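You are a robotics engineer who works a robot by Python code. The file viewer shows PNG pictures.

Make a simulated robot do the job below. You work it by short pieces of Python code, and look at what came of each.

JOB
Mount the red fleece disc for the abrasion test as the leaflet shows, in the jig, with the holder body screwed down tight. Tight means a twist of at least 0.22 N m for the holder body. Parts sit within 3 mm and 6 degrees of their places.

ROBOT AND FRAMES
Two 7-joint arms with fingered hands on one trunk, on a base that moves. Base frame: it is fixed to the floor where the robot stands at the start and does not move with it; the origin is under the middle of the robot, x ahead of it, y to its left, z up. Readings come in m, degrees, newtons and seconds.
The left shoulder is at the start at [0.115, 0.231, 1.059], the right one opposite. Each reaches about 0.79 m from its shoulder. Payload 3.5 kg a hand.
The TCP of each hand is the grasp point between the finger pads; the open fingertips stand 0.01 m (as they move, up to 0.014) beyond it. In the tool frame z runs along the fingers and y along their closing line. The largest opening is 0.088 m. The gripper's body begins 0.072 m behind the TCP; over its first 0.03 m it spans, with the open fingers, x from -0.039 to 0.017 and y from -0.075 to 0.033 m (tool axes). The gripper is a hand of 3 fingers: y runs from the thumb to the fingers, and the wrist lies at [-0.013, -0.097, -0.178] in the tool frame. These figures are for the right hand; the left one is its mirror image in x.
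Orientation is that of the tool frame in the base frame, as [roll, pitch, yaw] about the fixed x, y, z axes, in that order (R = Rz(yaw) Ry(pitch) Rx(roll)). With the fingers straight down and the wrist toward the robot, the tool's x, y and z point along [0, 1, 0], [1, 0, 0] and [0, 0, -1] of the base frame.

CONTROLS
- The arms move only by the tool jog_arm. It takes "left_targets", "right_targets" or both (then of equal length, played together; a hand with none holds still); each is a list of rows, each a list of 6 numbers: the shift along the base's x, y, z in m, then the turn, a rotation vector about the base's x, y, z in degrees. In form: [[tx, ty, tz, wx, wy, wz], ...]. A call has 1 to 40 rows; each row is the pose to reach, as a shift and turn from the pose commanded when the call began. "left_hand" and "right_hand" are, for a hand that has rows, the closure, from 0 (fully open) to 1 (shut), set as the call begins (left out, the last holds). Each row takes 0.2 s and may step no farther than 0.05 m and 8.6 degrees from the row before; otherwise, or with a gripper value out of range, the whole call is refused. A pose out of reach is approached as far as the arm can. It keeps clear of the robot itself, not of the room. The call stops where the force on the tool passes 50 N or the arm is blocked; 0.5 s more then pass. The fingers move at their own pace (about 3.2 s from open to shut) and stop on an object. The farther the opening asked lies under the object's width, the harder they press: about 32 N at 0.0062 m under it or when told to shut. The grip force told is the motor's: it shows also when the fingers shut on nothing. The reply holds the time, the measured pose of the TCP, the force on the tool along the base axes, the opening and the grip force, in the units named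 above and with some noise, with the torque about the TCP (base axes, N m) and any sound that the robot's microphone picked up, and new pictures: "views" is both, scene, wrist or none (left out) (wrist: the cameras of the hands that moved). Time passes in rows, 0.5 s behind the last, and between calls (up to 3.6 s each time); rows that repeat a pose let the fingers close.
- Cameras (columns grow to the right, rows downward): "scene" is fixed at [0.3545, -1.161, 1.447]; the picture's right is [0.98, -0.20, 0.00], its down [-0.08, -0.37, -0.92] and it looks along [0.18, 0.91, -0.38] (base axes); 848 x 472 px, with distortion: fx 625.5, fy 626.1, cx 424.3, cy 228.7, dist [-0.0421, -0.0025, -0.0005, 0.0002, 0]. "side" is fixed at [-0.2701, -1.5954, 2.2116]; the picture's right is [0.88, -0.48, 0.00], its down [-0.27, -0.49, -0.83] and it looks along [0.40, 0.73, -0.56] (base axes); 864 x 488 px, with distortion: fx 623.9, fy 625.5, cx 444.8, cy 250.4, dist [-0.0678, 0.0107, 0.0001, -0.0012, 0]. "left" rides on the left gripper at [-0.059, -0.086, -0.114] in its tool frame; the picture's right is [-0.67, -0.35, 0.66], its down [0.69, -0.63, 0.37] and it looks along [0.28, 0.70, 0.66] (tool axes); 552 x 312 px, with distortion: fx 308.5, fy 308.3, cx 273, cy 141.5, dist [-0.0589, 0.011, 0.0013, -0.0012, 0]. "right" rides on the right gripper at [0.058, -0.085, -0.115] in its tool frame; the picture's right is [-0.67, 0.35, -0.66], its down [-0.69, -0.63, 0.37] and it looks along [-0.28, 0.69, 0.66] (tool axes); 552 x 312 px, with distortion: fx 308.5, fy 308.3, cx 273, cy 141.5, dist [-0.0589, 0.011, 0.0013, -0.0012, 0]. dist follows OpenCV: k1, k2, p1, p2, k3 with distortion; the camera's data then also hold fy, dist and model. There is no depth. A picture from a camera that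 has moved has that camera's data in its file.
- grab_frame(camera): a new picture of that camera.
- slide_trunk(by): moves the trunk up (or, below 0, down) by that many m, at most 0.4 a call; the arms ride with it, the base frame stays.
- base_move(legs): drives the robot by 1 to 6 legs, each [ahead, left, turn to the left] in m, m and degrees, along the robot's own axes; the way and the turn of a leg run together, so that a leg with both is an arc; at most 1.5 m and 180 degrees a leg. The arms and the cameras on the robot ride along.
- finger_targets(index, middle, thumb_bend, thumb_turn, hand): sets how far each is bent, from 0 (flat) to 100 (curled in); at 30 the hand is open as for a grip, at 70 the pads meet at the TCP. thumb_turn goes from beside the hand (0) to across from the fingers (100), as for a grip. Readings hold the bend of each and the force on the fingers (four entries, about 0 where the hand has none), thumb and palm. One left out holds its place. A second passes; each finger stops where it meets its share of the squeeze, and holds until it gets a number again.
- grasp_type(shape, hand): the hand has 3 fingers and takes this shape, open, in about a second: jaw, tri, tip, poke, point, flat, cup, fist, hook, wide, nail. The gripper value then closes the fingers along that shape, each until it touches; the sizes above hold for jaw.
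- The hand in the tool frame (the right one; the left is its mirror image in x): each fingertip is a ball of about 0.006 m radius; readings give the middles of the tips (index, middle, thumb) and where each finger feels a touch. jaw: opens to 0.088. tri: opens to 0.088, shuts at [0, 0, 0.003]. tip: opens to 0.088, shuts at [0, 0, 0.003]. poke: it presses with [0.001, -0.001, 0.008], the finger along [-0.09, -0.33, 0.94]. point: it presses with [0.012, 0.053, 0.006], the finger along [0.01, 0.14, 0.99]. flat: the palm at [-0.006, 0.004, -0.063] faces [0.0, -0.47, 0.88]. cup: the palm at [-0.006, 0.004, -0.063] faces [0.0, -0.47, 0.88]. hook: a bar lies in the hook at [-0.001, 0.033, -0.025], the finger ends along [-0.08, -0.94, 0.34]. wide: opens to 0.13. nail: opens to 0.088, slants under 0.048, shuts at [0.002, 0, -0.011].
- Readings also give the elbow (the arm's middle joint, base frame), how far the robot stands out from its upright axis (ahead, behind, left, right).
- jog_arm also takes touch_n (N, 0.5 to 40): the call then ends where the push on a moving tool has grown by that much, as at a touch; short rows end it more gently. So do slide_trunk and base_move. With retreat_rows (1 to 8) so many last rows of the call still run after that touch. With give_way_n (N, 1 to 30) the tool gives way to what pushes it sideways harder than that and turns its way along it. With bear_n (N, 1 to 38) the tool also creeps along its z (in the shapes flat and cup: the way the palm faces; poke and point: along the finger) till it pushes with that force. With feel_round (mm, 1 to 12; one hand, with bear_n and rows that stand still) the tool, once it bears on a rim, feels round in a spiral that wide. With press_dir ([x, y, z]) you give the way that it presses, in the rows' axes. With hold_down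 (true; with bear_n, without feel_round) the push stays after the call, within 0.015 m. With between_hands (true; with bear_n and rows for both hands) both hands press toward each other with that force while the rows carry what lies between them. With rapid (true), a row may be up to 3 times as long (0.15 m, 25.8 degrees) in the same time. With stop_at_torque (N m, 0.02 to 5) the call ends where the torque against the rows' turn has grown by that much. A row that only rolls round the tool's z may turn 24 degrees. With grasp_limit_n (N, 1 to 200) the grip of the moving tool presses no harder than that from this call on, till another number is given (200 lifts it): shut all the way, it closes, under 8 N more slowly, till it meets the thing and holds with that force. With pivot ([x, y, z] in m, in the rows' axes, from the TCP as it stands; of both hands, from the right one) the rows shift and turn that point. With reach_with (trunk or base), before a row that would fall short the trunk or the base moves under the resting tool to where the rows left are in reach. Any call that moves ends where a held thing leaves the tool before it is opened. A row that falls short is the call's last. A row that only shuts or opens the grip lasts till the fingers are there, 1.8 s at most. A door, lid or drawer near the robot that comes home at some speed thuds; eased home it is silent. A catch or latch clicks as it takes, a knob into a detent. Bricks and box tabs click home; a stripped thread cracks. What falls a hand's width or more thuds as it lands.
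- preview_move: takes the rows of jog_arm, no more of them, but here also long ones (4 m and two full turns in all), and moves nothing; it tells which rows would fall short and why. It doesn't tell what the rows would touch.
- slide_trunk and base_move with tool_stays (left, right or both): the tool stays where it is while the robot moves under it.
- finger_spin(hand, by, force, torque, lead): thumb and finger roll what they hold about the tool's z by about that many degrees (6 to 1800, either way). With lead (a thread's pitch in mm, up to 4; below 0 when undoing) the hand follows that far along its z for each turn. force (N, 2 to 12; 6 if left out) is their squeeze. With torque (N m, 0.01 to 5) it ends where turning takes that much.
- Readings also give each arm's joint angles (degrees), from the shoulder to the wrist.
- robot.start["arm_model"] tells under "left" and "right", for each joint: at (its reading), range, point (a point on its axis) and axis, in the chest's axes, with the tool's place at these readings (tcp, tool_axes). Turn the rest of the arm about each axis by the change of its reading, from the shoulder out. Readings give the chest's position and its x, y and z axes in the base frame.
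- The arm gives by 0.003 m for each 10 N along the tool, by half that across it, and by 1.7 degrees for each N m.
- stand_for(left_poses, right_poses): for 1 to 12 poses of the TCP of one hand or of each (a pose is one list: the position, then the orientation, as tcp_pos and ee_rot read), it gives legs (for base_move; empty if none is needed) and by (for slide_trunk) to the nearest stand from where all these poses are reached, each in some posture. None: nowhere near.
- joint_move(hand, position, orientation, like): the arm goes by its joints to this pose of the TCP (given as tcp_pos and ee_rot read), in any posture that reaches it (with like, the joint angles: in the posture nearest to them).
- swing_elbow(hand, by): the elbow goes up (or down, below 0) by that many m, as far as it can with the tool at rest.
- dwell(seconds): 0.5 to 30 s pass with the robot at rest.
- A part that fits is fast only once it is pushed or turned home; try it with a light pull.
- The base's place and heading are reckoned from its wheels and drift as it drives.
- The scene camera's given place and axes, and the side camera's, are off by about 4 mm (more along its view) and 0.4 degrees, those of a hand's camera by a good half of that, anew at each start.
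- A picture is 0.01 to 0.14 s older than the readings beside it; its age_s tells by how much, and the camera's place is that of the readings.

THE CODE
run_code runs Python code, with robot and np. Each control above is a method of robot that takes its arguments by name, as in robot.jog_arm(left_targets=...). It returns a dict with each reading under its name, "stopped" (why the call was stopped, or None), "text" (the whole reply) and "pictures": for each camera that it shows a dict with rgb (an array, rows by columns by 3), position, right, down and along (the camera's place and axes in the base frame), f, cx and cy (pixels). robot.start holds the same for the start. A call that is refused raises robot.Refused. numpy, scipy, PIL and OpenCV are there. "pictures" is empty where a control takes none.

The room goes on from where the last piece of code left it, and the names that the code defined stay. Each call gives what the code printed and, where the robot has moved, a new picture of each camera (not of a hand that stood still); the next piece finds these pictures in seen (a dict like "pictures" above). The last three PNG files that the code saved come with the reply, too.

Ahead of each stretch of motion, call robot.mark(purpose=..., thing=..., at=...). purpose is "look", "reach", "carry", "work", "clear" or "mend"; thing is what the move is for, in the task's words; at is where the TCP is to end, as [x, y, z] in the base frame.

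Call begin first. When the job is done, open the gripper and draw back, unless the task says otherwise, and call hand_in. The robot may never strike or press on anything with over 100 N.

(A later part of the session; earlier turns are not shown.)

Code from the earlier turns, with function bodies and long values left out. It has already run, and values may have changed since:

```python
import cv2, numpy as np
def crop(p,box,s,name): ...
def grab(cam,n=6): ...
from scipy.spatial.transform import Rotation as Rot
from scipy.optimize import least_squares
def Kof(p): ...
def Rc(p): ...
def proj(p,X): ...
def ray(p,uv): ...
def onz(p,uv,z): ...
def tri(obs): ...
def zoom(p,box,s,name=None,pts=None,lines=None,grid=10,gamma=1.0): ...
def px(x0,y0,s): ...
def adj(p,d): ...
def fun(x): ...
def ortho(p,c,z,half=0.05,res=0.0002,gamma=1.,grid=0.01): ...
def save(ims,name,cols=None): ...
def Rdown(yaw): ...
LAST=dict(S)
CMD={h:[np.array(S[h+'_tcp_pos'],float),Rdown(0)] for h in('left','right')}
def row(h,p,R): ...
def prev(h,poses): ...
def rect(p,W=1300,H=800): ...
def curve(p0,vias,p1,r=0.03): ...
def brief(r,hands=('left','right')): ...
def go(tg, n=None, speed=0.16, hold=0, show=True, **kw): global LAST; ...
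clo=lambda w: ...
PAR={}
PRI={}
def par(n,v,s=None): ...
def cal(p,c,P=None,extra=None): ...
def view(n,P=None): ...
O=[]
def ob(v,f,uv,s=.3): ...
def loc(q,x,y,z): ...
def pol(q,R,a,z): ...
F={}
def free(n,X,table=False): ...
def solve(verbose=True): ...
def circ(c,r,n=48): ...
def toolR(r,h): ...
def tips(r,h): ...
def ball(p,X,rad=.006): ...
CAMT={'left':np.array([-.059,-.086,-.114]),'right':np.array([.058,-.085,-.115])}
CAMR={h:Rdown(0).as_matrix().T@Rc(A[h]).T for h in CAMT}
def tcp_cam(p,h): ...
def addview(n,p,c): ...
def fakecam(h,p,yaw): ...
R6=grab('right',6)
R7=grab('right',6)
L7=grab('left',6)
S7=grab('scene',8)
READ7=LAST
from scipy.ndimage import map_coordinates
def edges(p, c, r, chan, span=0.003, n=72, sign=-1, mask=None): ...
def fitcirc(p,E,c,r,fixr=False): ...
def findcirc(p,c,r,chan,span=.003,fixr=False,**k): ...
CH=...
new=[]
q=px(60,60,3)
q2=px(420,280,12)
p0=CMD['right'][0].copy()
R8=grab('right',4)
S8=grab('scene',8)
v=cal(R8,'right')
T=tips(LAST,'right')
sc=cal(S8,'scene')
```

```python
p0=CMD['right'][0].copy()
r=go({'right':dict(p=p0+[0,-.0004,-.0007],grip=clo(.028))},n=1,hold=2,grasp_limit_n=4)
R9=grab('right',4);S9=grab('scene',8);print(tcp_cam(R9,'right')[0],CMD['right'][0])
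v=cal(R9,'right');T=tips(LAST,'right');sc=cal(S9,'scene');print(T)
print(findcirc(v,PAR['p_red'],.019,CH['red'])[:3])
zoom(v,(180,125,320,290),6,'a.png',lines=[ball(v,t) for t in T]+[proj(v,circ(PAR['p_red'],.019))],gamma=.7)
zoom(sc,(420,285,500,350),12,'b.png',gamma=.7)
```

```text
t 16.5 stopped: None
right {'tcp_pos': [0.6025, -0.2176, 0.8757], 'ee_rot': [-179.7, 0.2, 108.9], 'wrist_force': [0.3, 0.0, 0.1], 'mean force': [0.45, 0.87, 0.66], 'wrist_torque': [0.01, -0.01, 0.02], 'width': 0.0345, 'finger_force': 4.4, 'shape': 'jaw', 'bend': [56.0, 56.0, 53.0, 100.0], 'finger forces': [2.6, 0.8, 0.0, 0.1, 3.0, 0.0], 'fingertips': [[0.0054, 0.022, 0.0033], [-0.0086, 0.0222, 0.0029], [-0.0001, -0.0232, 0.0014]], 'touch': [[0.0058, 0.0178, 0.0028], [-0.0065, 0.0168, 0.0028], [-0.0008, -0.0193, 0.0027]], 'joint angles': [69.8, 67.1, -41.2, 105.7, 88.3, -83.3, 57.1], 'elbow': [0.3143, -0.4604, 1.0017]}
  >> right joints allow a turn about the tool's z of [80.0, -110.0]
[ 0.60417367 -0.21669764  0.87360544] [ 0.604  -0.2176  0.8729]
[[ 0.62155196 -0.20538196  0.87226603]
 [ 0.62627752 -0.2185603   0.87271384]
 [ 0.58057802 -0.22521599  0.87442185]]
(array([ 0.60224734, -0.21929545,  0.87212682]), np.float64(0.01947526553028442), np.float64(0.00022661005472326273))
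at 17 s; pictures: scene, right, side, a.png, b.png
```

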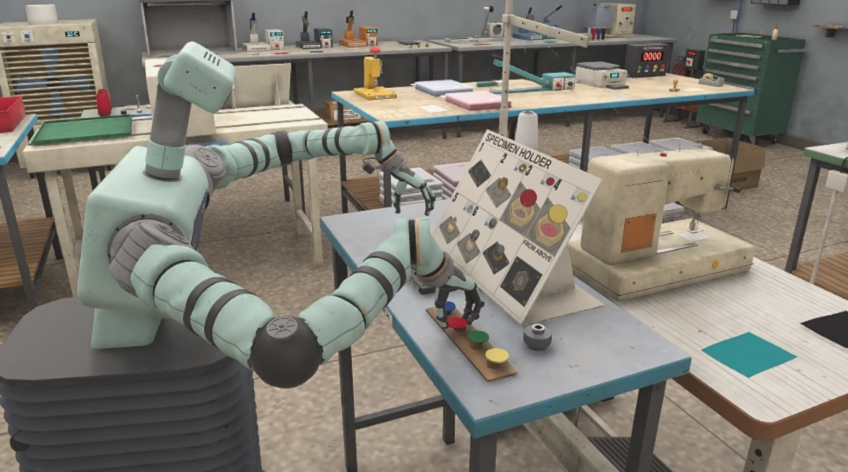

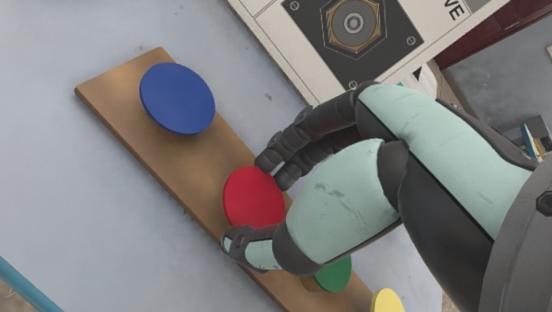

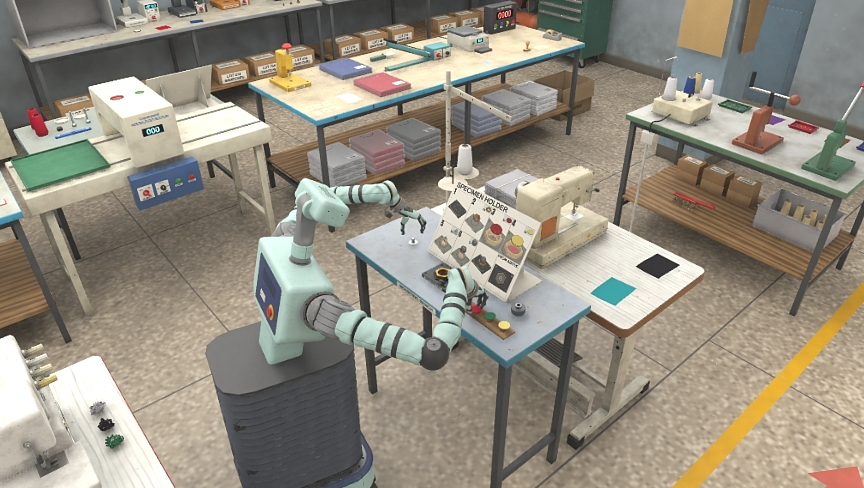

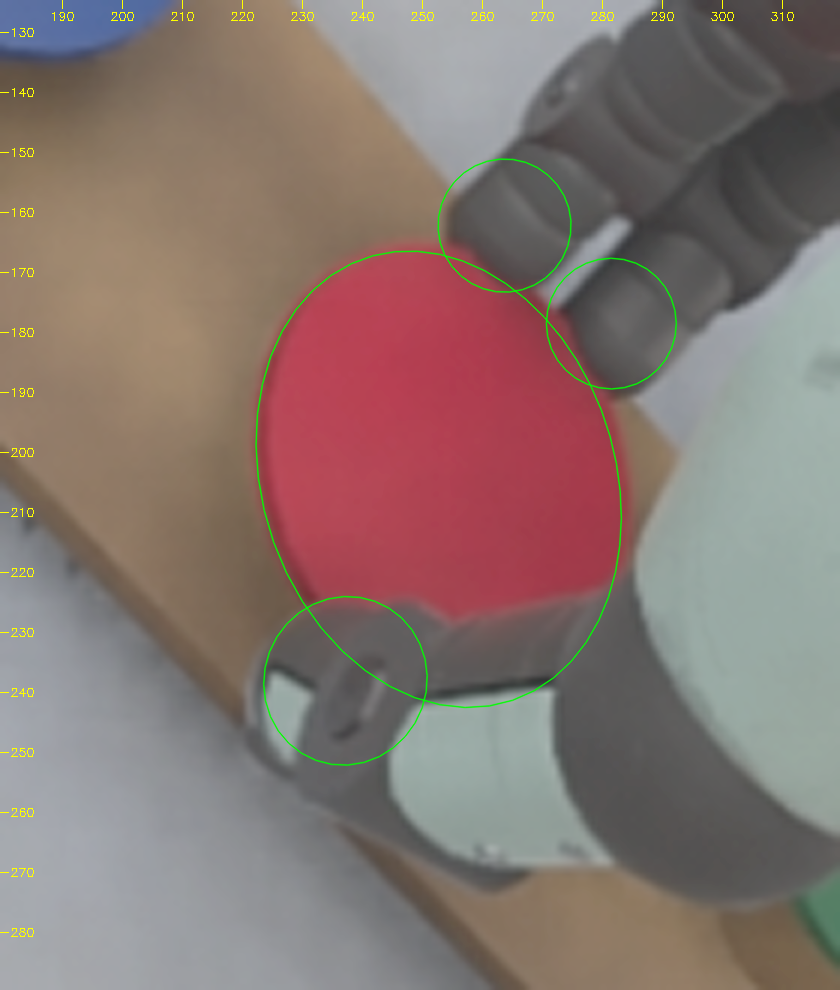

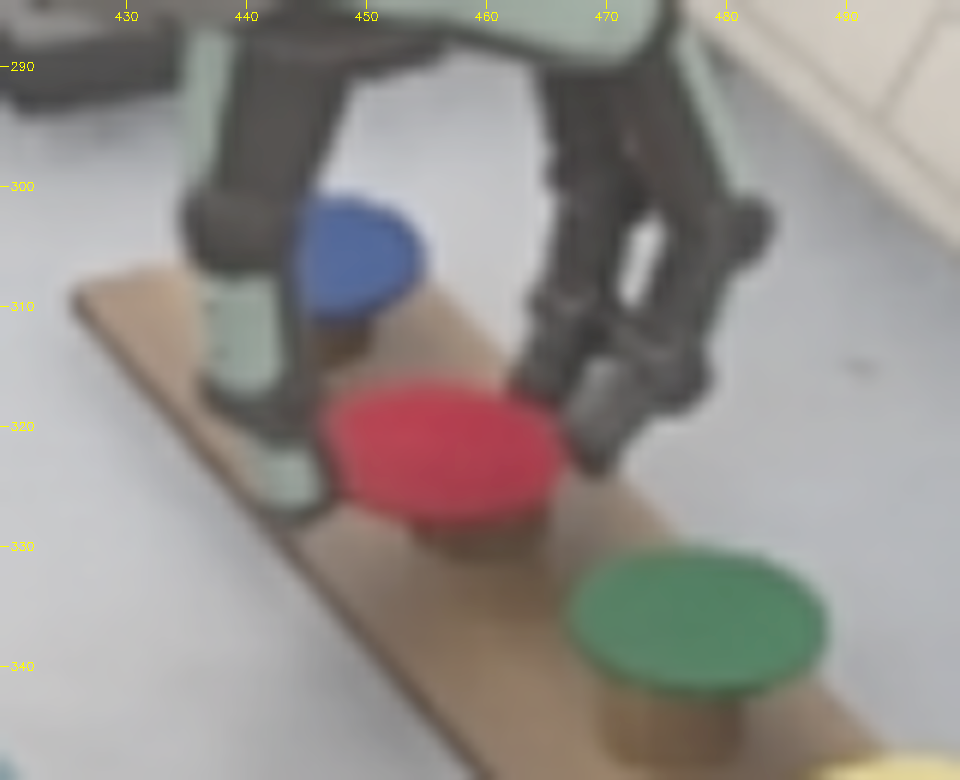

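```python
p0=CMD['right'][0].copy();PICKRED=p0.copy()
p1=p0+[0.0002,0.2243,0.0185]
robot.mark(purpose='carry',thing='red fleece disc',at=[0.603,0.007,0.891])
r=go({'right':dict(p=p1,via=[p0+[0,0,.045],p1+[0,0,.025]])},speed=.11)
R10=grab('right',6);S10=grab('scene',8);D10=grab('side',8);print(tcp_cam(R10,'right')[0],CMD['right'][0])
v=cal(R10,'right');T=tips(LAST,'right');sc=cal(S10,'scene');print(T)
zoom(v,(100,80,340,312),4,'a.png',gamma=.7)
save([zoom(sc,(395,235,470,298),10,gamma=.8),zoom(D10,(420,250,470,295),14,gamma=.8)],'b.png')
```

```text
t 17.8 stopped: stopped in row 5 (right hand): the held thing left the tool; the commanded pose is now the measured one
right {'tcp_pos': [0.6035, -0.1765, 0.9193], 'ee_rot': [-179.7, 0.3, 108.9], 'wrist_force': [0.5, 0.7, -0.3], 'wrist_torque': [0.02, 0.0, 0.02], 'width': 0.0294, 'finger_force': 0.0, 'shape': 'jaw', 'bend': [57.0, 58.0, 56.0, 100.0], 'finger forces': [0.0, 0.0, 0.1, 0.0, 0.1, 0.0], 'fingertips': [[0.005, 0.0198, 0.0027], [-0.0085, 0.0203, 0.003], [0.0006, -0.0217, 0.0023]], 'joint angles': [79.5, 63.5, -44.1, 105.3, 93.0, -91.5, 65.1], 'elbow': [0.3379, -0.4347, 1.0253]}
  >> right joints allow a turn about the tool's z of [120.0, -100.0]
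  >> stopped in row 5 (right hand) the held thing left the tool; the commanded pose is now the measured one
[ 0.6035194  -0.17521413  0.91869843] [ 0.6035 -0.1765  0.9193]
[[ 0.62060405 -0.16537463  0.91647022]
 [ 0.62544894 -0.17798666  0.9162383 ]
 [ 0.5827682  -0.182976    0.91711054]]
at 18 s; pictures: scene, right, side, a.png, b.png
```

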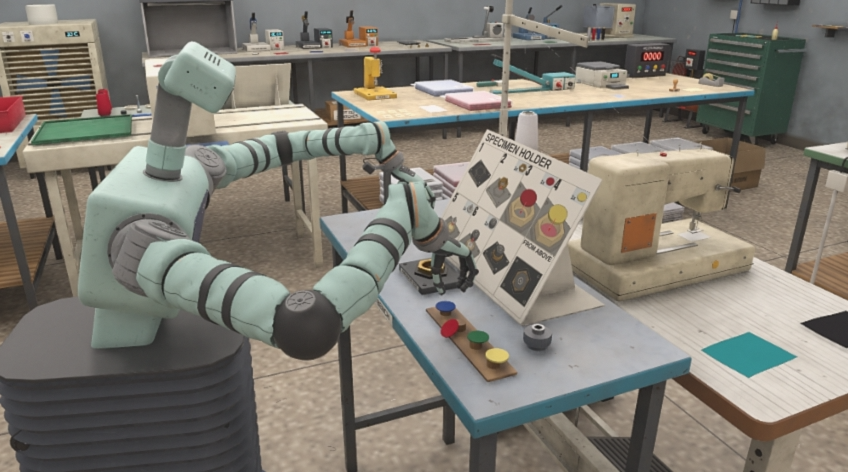

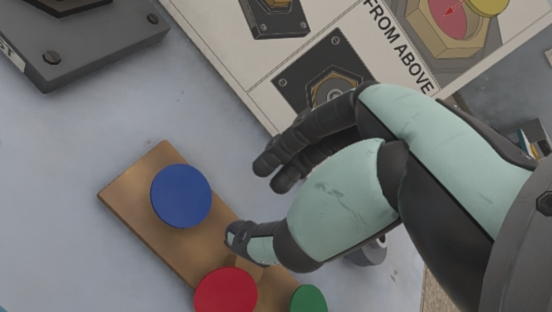

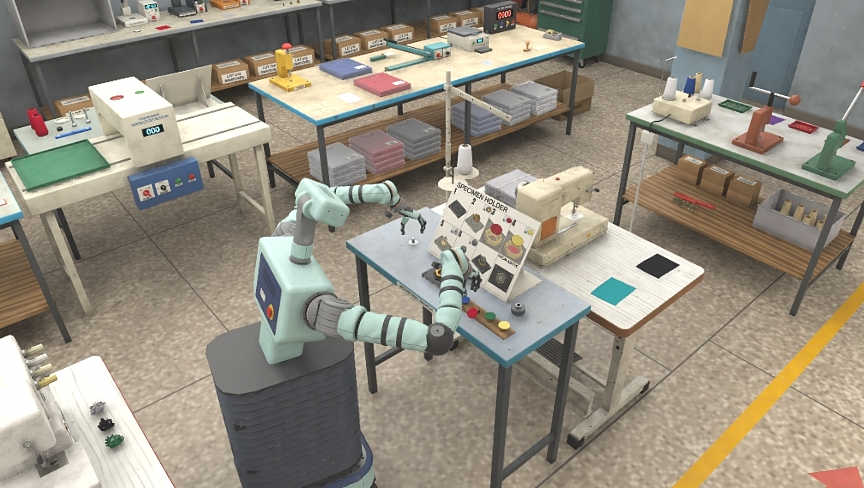

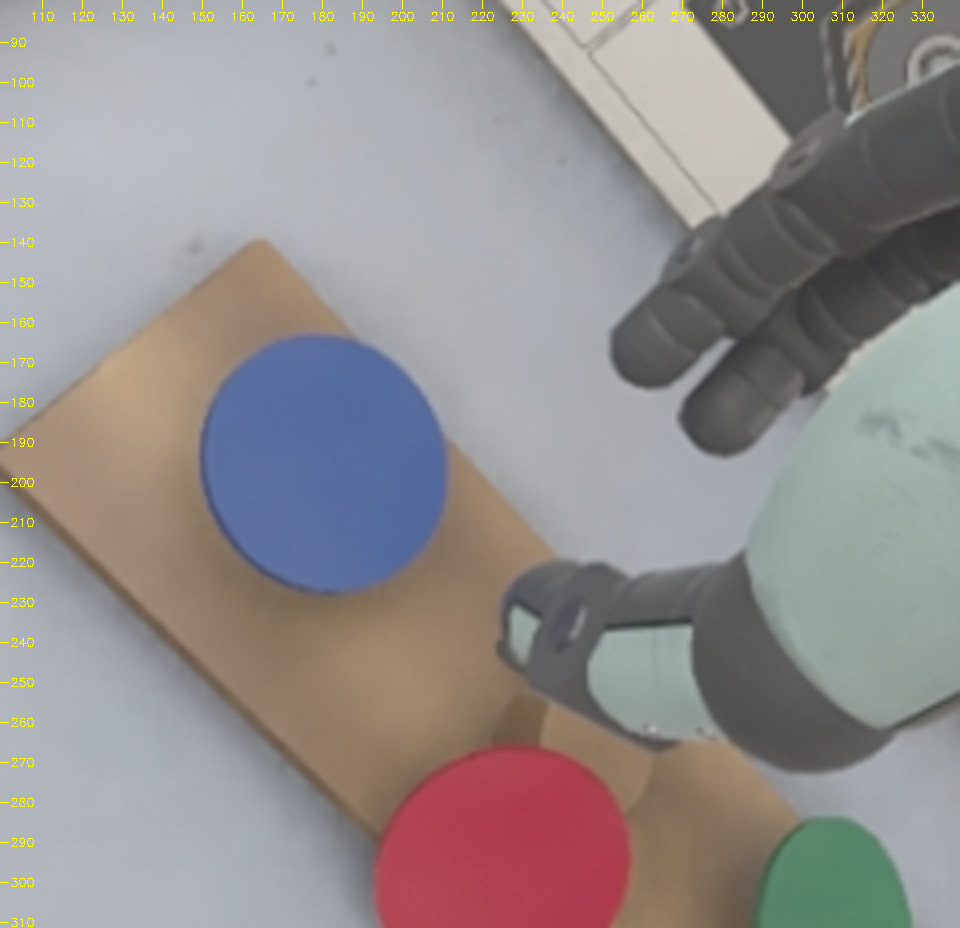

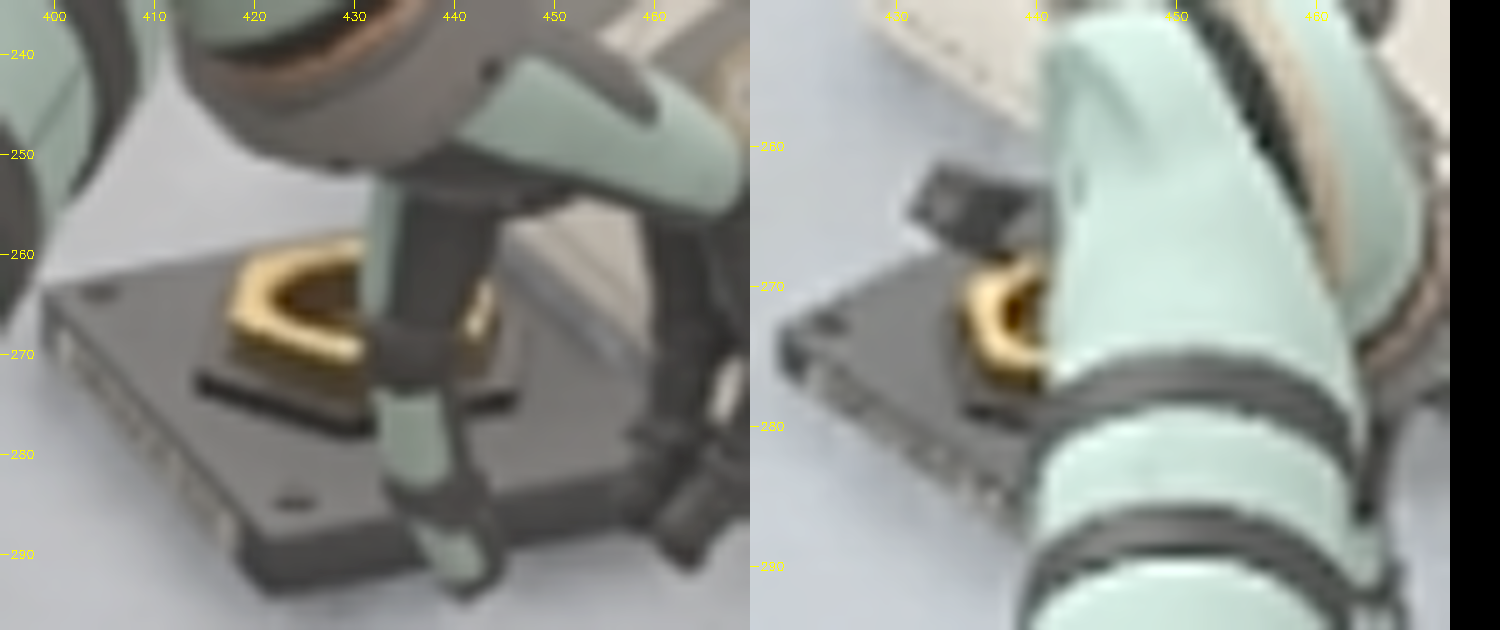

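```python
addview('R10',R10,'right');addview('S10',S10,'scene');addview('D10',D10,'side')
v=view('R10');c,rr,e,E=findcirc(v,PAR['p_blue'],.019,CH['blue']);print(c,rr);ob('R10','blue',proj(v,c)[0],.3)
zoom(R10,(0,0,190,110),6,'a.png',gamma=.7,pts=proj(v,[F[n](PAR) for n in('NR','FR','cNR','bNR','cFR')]))
save([zoom(S10,(425,305,490,355),12,gamma=.8),zoom(D10,(455,295,500,330),17,gamma=.8)],'b.png')
zoom(R10,(180,240,280,312),10,'c.png',gamma=.7)
```

```text
[ 0.59563231 -0.15665251  0.87206758] 0.019174800560086226
at 18 s; pictures: a.png, b.png, c.png
```

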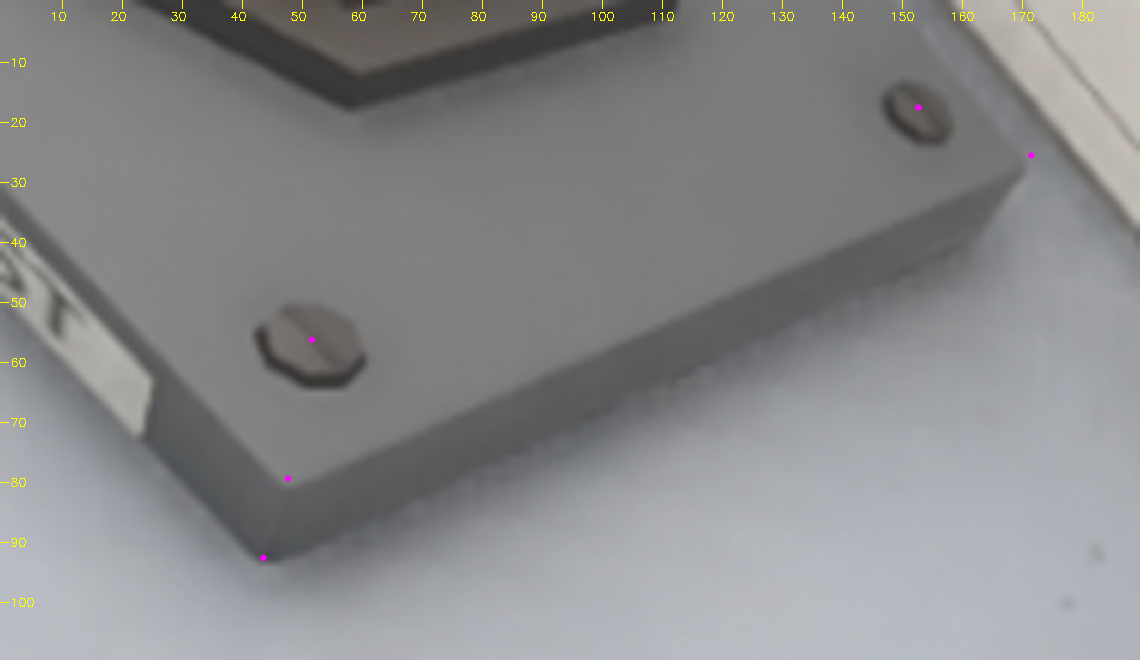

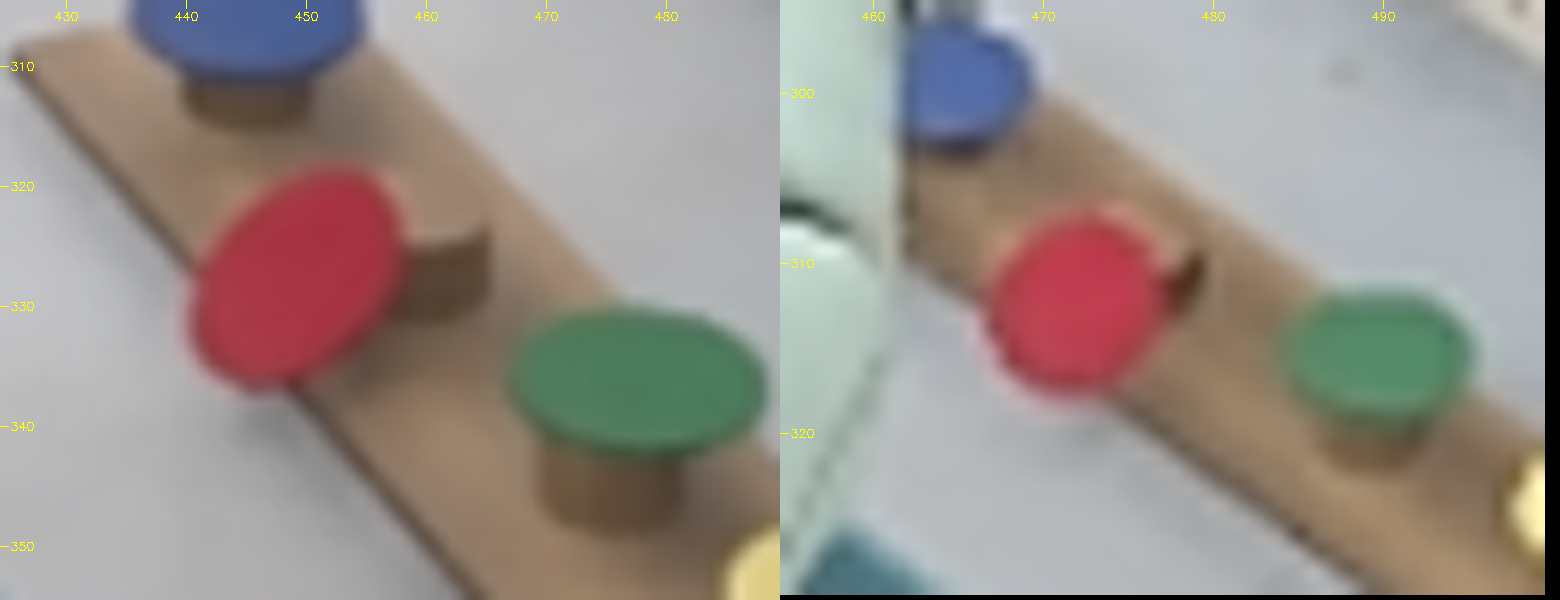

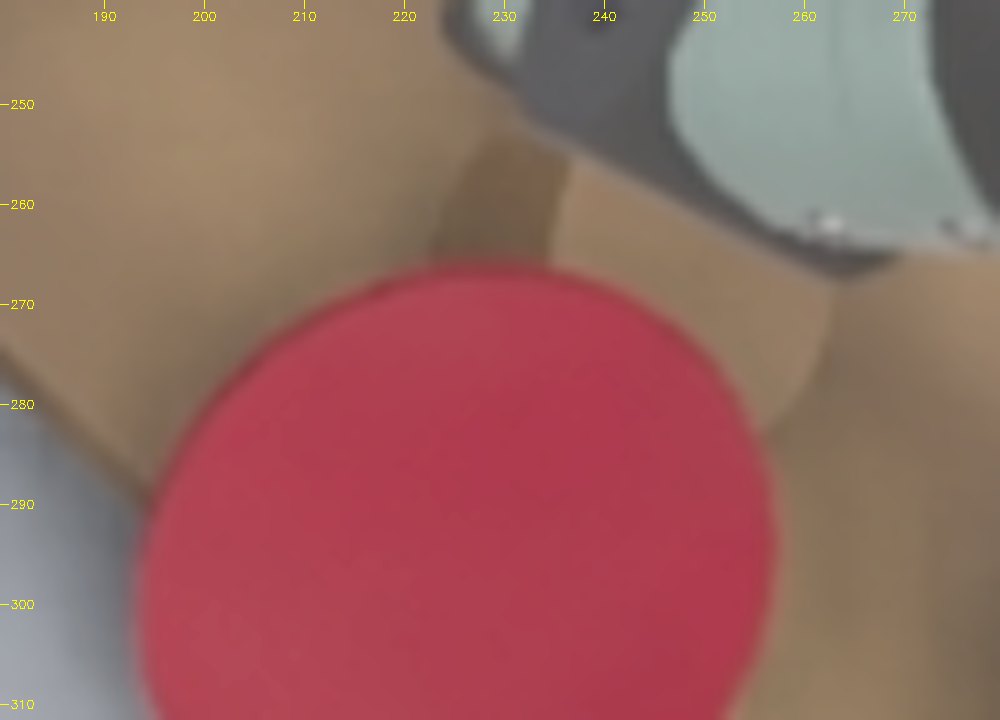

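```python
q=px(0,0,6)
for n,uv in dict(NR=(311,346),FR=(917,113),cNR=(287,487),bNR=(265,566),cFR=(1028,166),ob4=(352,113),ot4=(360,75)).items(): ob('R10',n,q(*uv),.5)
solve(False)
def contour(p,box,chan,thr=None,s=4):
    x0,y0,x1,y1=box;im=cv2.resize(chan(p['rgb'].astype(np.float32))[y0:y1,x0:x1].astype(np.float32),None,fx=s,fy=s,interpolation=cv2.INTER_CUBIC)
    if thr is None: thr=(np.percentile(im,97)+np.percentile(im,35))/2
    cs,_=cv2.findContours((im>thr).astype(np.uint8),cv2.RETR_EXTERNAL,cv2.CHAIN_APPROX_NONE)
    c=max(cs,key=cv2.contourArea)[:,0].astype(float)
    c=c[(c[:,0]>2)&(c[:,1]>2)&(c[:,0]<im.shape[1]-3)&(c[:,1]<im.shape[0]-3)]
    return (c+.5)/s-.5+[x0,y0]
def nrm(a,b): n=np.array([a,b,1.]);return n/np.linalg.norm(n)
def circ3(c,n,r,m=48):
    a=np.cross(n,[0,1,0]);a/=np.linalg.norm(a);b=np.cross(n,a);t=np.linspace(0,2*np.pi,m+1)[:,None];return c+r*(np.cos(t)*a+np.sin(t)*b)
def fitdisc(items,c0,ab=(0,0),r=.0192):
    D=[(p['position'],ray(p,E[::max(1,len(E)//60)]),s) for p,E,s in items]
    def f(x):
        n=nrm(*x[3:5]);out=[]
        for i,(o,d,s) in enumerate(D):
            X=o+d*(((x[:3]-o)@n)/(d@n))[:,None];out.append((np.linalg.norm(X-x[:3],axis=1)-r-x[5+i])/s);out.append([x[5+i]/s*2])
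        return np.concatenate(out)
    s=least_squares(f,np.r_[c0,ab,np.zeros(len(D))],loss='cauchy',x_scale=[.001]*3+[.05]*2+[.001]*len(D))
    n=nrm(*s.x[3:5]);print('centre',(s.x[:3]*1000).round(1),'n',n.round(3),'tilt',np.degrees(np.arccos(n[2])).round(1),'toward',np.degrees(np.arctan2(n[1],n[0])).round(1),'dr',(s.x[5:]*1000).round(2),'cost',round(s.cost,1))
    return s.x[:3],n
it=[(view('R10'),contour(R10,(180,250,275,312),CH['red']),.0002),(view('S10'),contour(S10,(432,312,466,344),CH['red']),.0005),(view('D10'),contour(D10,(463,304,482,322),CH['red']),.001)]
DC,DN=fitdisc(it,[.585,-.225,.865],(-.5,-.2))
R3=circ3(DC,DN,.019);print('low',R3[R3[:,2].argmin()],'high',R3[R3[:,2].argmax()],PAR['zt'],PAR['p_blue'],PAR['p_green'],PAR['p_brdNL'])
q=px(425,305,12);print('post',onz(view('S10'),[q(421,293),q(421,322),q(490,288)],.8553),onz(view('S10'),[q(421,246),q(490,215)],.8712))
save([zoom(S10,(425,305,490,355),12,gamma=.8,lines=[proj(view('S10'),R3)]),zoom(R10,(180,240,280,312),8,gamma=.7,lines=[proj(view('R10'),R3)])],'b.png')
```

```text
cost 59.11614722207294 330
  big right ib1 [-1.33 -0.17]
  big right ib5 [0.5  1.21]
  big L4 it4 [0.02 1.98]
  big S4 n4t4 [-1.03 -0.01]
centre [ 588.9 -221.9  863.8] n [-0.607 -0.196  0.77 ] tilt 39.6 toward -162.1 dr [-0.1  -1.1  -1.61] cost 61.2
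low [ 0.57512621 -0.22668968  0.8516525 ] high [ 0.60277239 -0.21704472  0.87587365] [0.85120897] [ 0.59612543 -0.15637425  0.87191415] [ 0.62669615 -0.27240378  0.87221131] [ 0.56358883 -0.13117338  0.85460684]
post [[ 0.60965854 -0.21628748  0.8553    ]
 [ 0.60763524 -0.22433296  0.8553    ]
 [ 0.62025156 -0.21680943  0.8553    ]] [[ 0.60605301 -0.22877546  0.8712    ]
 [ 0.61837618 -0.22199641  0.8712    ]]
at 18 s; pictures: b.png
```

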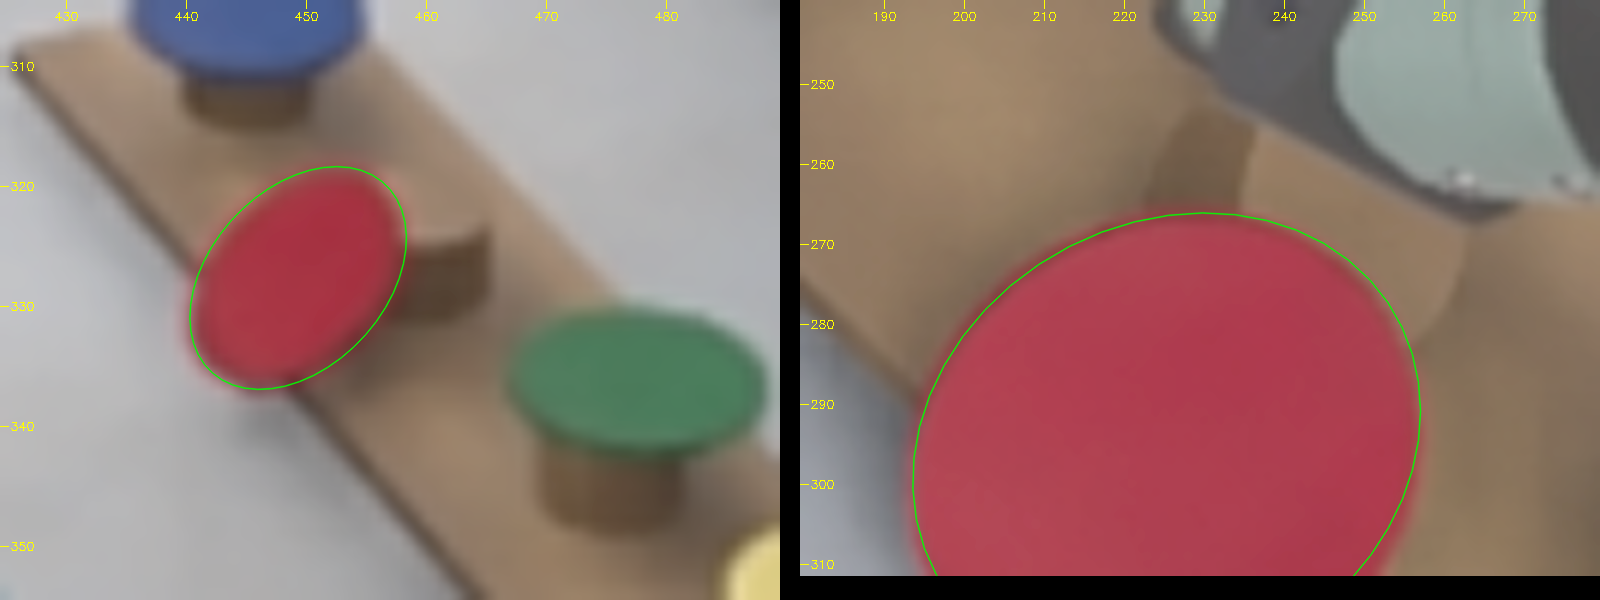

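```python
zt_=-DN;yt_=np.cross([0,0,1],zt_);yt_/=np.linalg.norm(yt_);xt_=np.cross(yt_,zt_)
RG=Rot.from_matrix(np.c_[xt_,yt_,zt_]);print(xt_,yt_,zt_,RG.as_euler('xyz',degrees=True))
CMD['right'][1]=toolR(LAST,'right')
rows=[[float(v) for v in row('right',p,R)] for p,R in[(DC+DN*.035,RG),(DC-DN*.003,RG),(DC+[0,0,.05],RG),([.6,-.1,.92],Rdown(72)),([.602,.005,.885],Rdown(72))]]
print(np.round(rows,3));print(robot.preview_move(right_targets=rows)['text'])
save([zoom(S10,(425,270,480,300),18,gamma=.6),zoom(R6,(55,0,145,50),11,gamma=.6)],'a.png',1)
```

```text
[-0.73324947 -0.23650205 -0.6375045 ] [-0.30696747  0.95172001  0.        ] [ 0.60672579  0.19569314 -0.77044663] [-180.           39.60598706 -162.12342907]
[[-3.6000e-02 -5.2000e-02 -2.9000e-02 -1.9161e+01 -3.8954e+01  8.5264e+01]
 [-1.3000e-02 -4.5000e-02 -5.8000e-02 -1.9161e+01 -3.8954e+01  8.5264e+01]
 [-1.5000e-02 -4.5000e-02 -6.0000e-03 -1.9161e+01 -3.8954e+01  8.5264e+01]
 [-4.0000e-03  7.6000e-02  1.0000e-03  4.4000e-01  3.0000e-03  5.3101e+01]
 [-2.0000e-03  1.8200e-01 -3.4000e-02  4.4000e-01  3.0000e-03  5.3101e+01]]
every row is in reach
right fingertips at the last pose, as now bent (base frame): [[0.603, 0.025, 0.883], [0.617, 0.02, 0.882], [0.595, -0.016, 0.883]]
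at 18 s; pictures: scene, side, a.png
```

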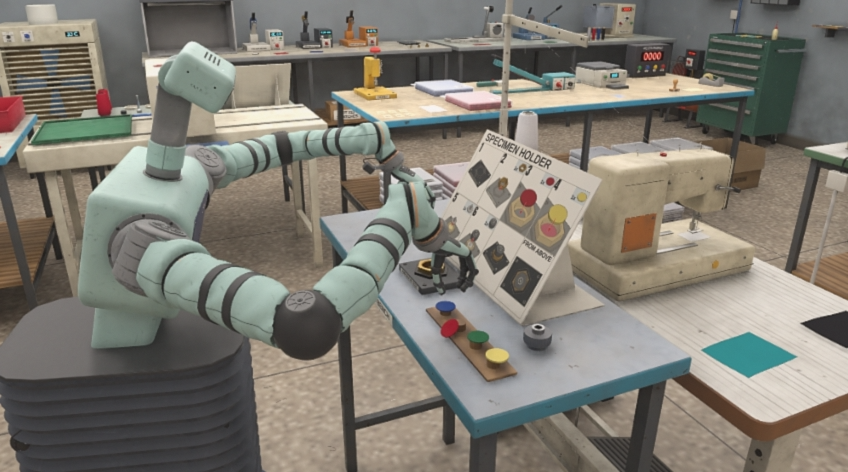

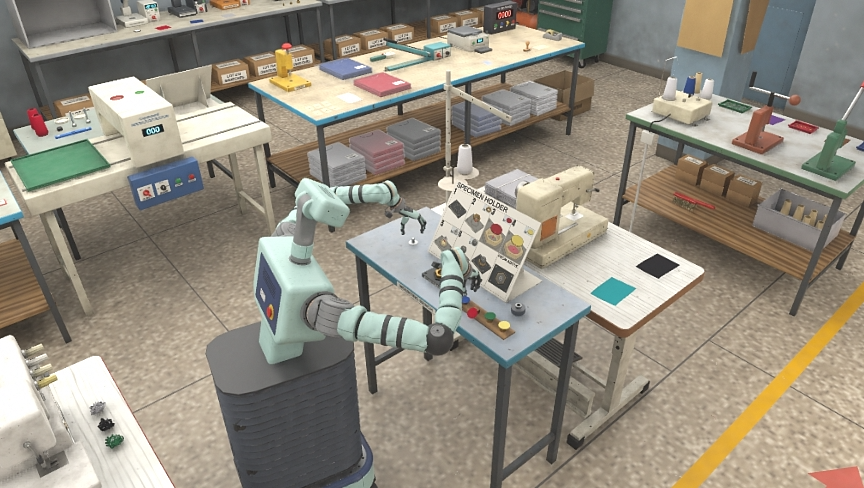

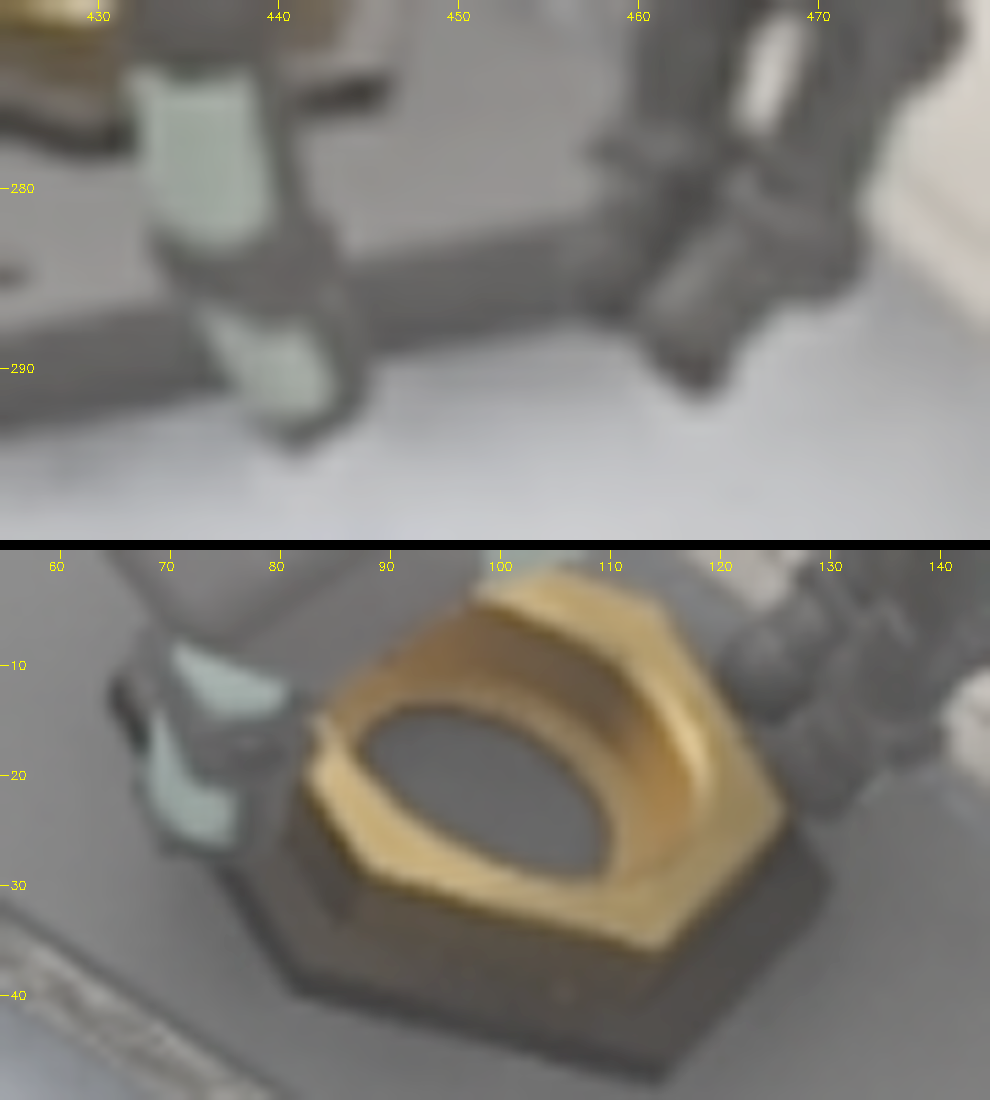

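```python
robot.mark(purpose='mend',thing='red fleece disc',at=[float(v) for v in DC])
r=robot.grasp_type(shape='nail',hand='right');LAST=r;brief(r,['right'])
r=go({'right':dict(p=[.565,-.215,.915],yaw=19,grip=clo(.046))},n=6)
R11=grab('right',6);S11=grab('scene',10);READ11=LAST
v=cal(R11,'right');T=tips(LAST,'right');sc=cal(S11,'scene');print(T)
zoom(v,(190,110,350,290),6,'a.png',gamma=.6,lines=[ball(v,t) for t in T])
zoom(sc,(405,265,475,320),16,'b.png',gamma=.6,lines=[ball(sc,t) for t in T])
```

```text
t 18.7 stopped: None
right {'tcp_pos': [0.6028, -0.1775, 0.9184], 'ee_rot': [-179.8, 0.2, 108.9], 'wrist_force': [0.2, 0.3, 0.1], 'wrist_torque': [0.04, -0.01, 0.01], 'width': 0.0785, 'finger_force': 0.1, 'shape': 'nail', 'bend': [32.0, 91.0, 33.0, 98.0], 'finger forces': [0.0, 0.1, 0.0, 0.0, 0.0, 0.0], 'fingertips': [[0.0001, 0.0482, 0.002], [-0.0076, -0.0037, -0.0365], [0.0006, -0.0489, 0.0014]], 'joint angles': [79.4, 63.6, -44.0, 105.4, 93.0, -91.3, 65.0], 'elbow': [0.34, -0.4368, 1.0259]}
t 20.6 stopped: None
right {'tcp_pos': [0.5644, -0.2158, 0.9159], 'ee_rot': [-179.9, -0.3, 108.9], 'wrist_force': [0.2, 0.4, -0.9], 'wrist_torque': [-0.01, 0.05, 0.02], 'width': 0.0491, 'finger_force': 0.1, 'shape': 'nail', 'bend': [55.0, 93.0, 38.0, 100.0], 'finger forces': [0.0, 0.1, 0.0, 0.0, 0.0, 0.0], 'fingertips': [[-0.0002, 0.0297, -0.0105], [-0.0085, -0.0035, -0.0396], [0.0007, -0.029, -0.0111]], 'joint angles': [72.6, 73.7, -40.0, 114.7, 95.1, -87.2, 64.0], 'elbow': [0.2968, -0.4736, 1.0313]}
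  >> right joints allow a turn about the tool's z of [80.0, -100.0]
[[ 0.59259853 -0.2064147   0.92634696]
 [ 0.56397453 -0.22514913  0.955461  ]
 [ 0.53677407 -0.2245803   0.92705411]]
at 21 s; pictures: scene, right, side, a.png, b.png
```

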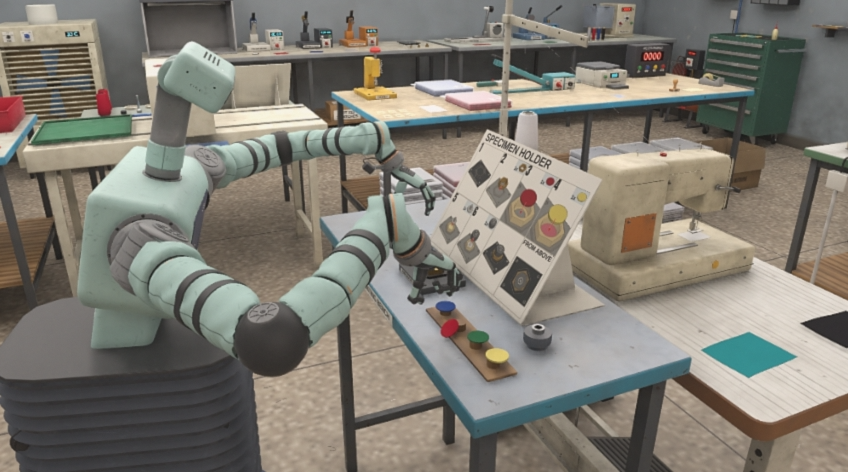

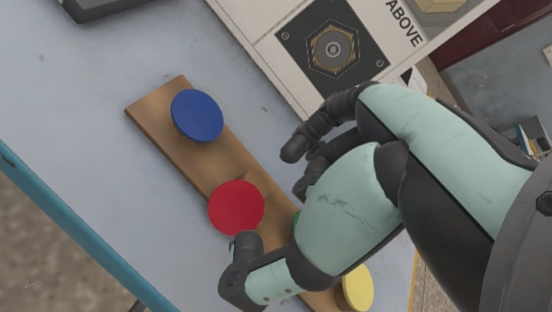

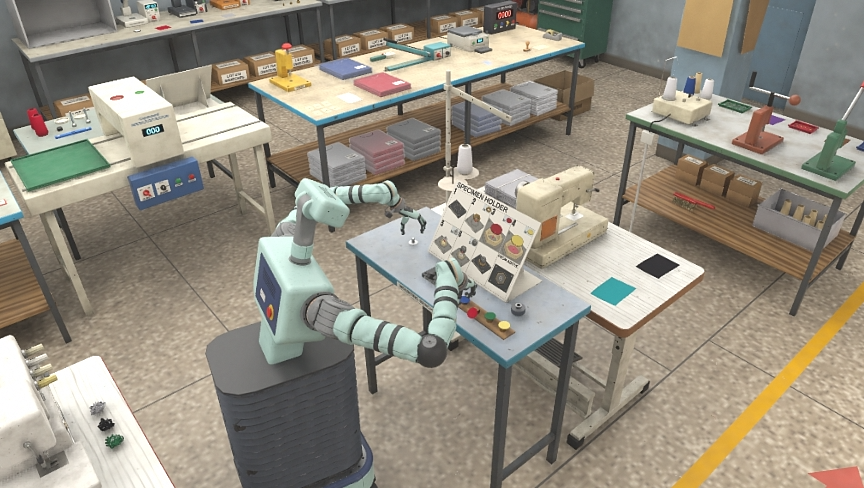

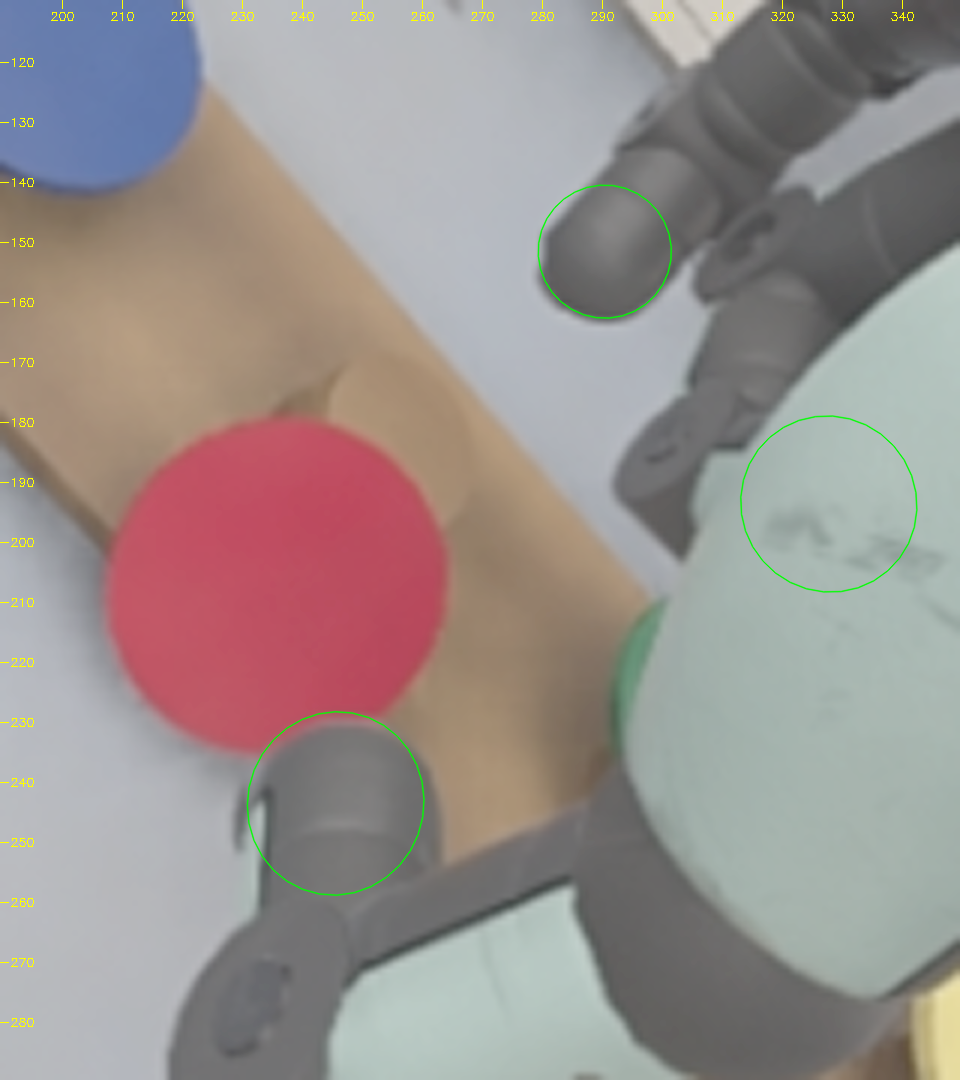

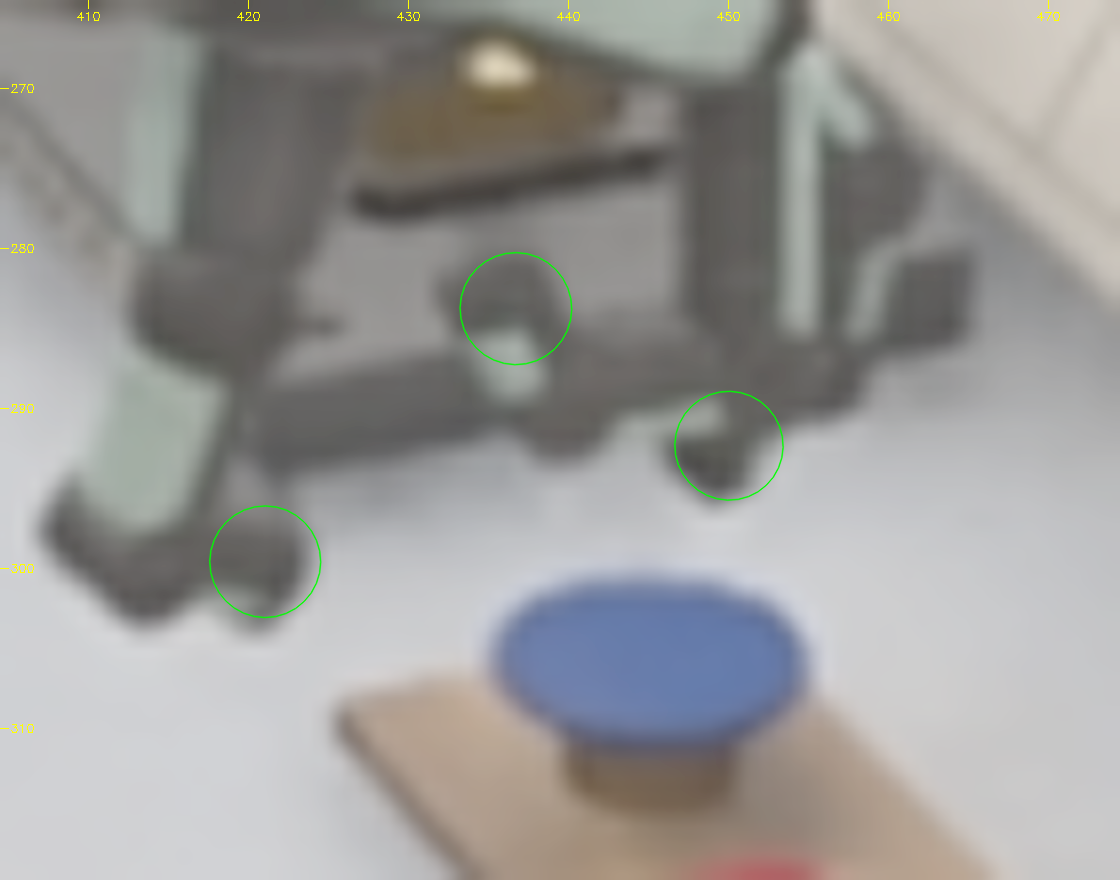

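```python
addview('R11',R11,'right')
v=view('R11');c,rr,e,E=findcirc(v,PAR['p_blue'],.019,CH['blue']);print(c,rr);ob('R11','blue',proj(v,c)[0],.3)
solve(False)
it=[(view('R10'),contour(R10,(180,250,275,312),CH['red']),.0002),(view('R11'),contour(R11,(195,165,280,245),CH['red']),.0002),(view('S10'),contour(S11,(432,312,466,344),CH['red']),.0005),(view('D10'),contour(D10,(463,304,482,322),CH['red']),.001)]
DC,DN=fitdisc(it,DC,(-.7,-.25))
def toolcam(p,h):
    q=dict(p);q['position']=CAMT[h].copy();q['right'],q['down'],q['along']=CAMR[h].T;return cal(q,h)
tc=toolcam(R11,'right')
print(proj(tc,READ11['right_fingertips']),tcp_cam(R11,'right')[0])
for z in(-.007,-.005,-.003): print(z,(onz(tc,[(231.5,241),(229,251),(279,155)],z)*1000).round(1).tolist())
def stretch(p,lo=10,hi=110):
    q=dict(p);q['rgb']=np.clip((p['rgb'].astype(float)-lo)/(hi-lo)*255,0,255).astype(np.uint8);return q
R11b=grab('right',24)
save([zoom(stretch(R11b),(210,215,275,280),12),zoom(stretch(R11b),(265,115,330,180),12)],'a.png')
zoom(stretch(S11,20,150),(405,275,465,310),20,'b.png')
```

```text
[ 0.59671717 -0.1575046   0.87191415] 0.019499665632561558
cost 60.06689183766029 338
  big right ib1 [-1.33 -0.19]
  big right ib5 [0.5  1.21]
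  big L4 it4 [0.02 1.98]
  big S4 n4t4 [-1.03 -0.01]
centre [ 588.6 -222.3  863.8] n [-0.611 -0.131  0.78 ] tilt 38.7 toward -167.9 dr [-0.17 -0.3  -0.05 -1.11] cost 96.7
[[290.56207574 150.18075246]
 [327.54579982 191.44469263]
 [246.11194363 240.98223624]] [ 0.56538342 -0.21517548  0.91564723]
-0.007 [[4.6, -31.0, -7.0], [3.6, -35.1, -7.0], [3.0, 24.3, -7.0]]
-0.005 [[3.7, -30.0, -5.0], [2.6, -34.1, -5.0], [2.0, 26.3, -5.0]]
-0.003 [[2.7, -29.0, -3.0], [1.6, -33.2, -3.0], [1.0, 28.3, -3.0]]
at 21 s; pictures: a.png, b.png
```

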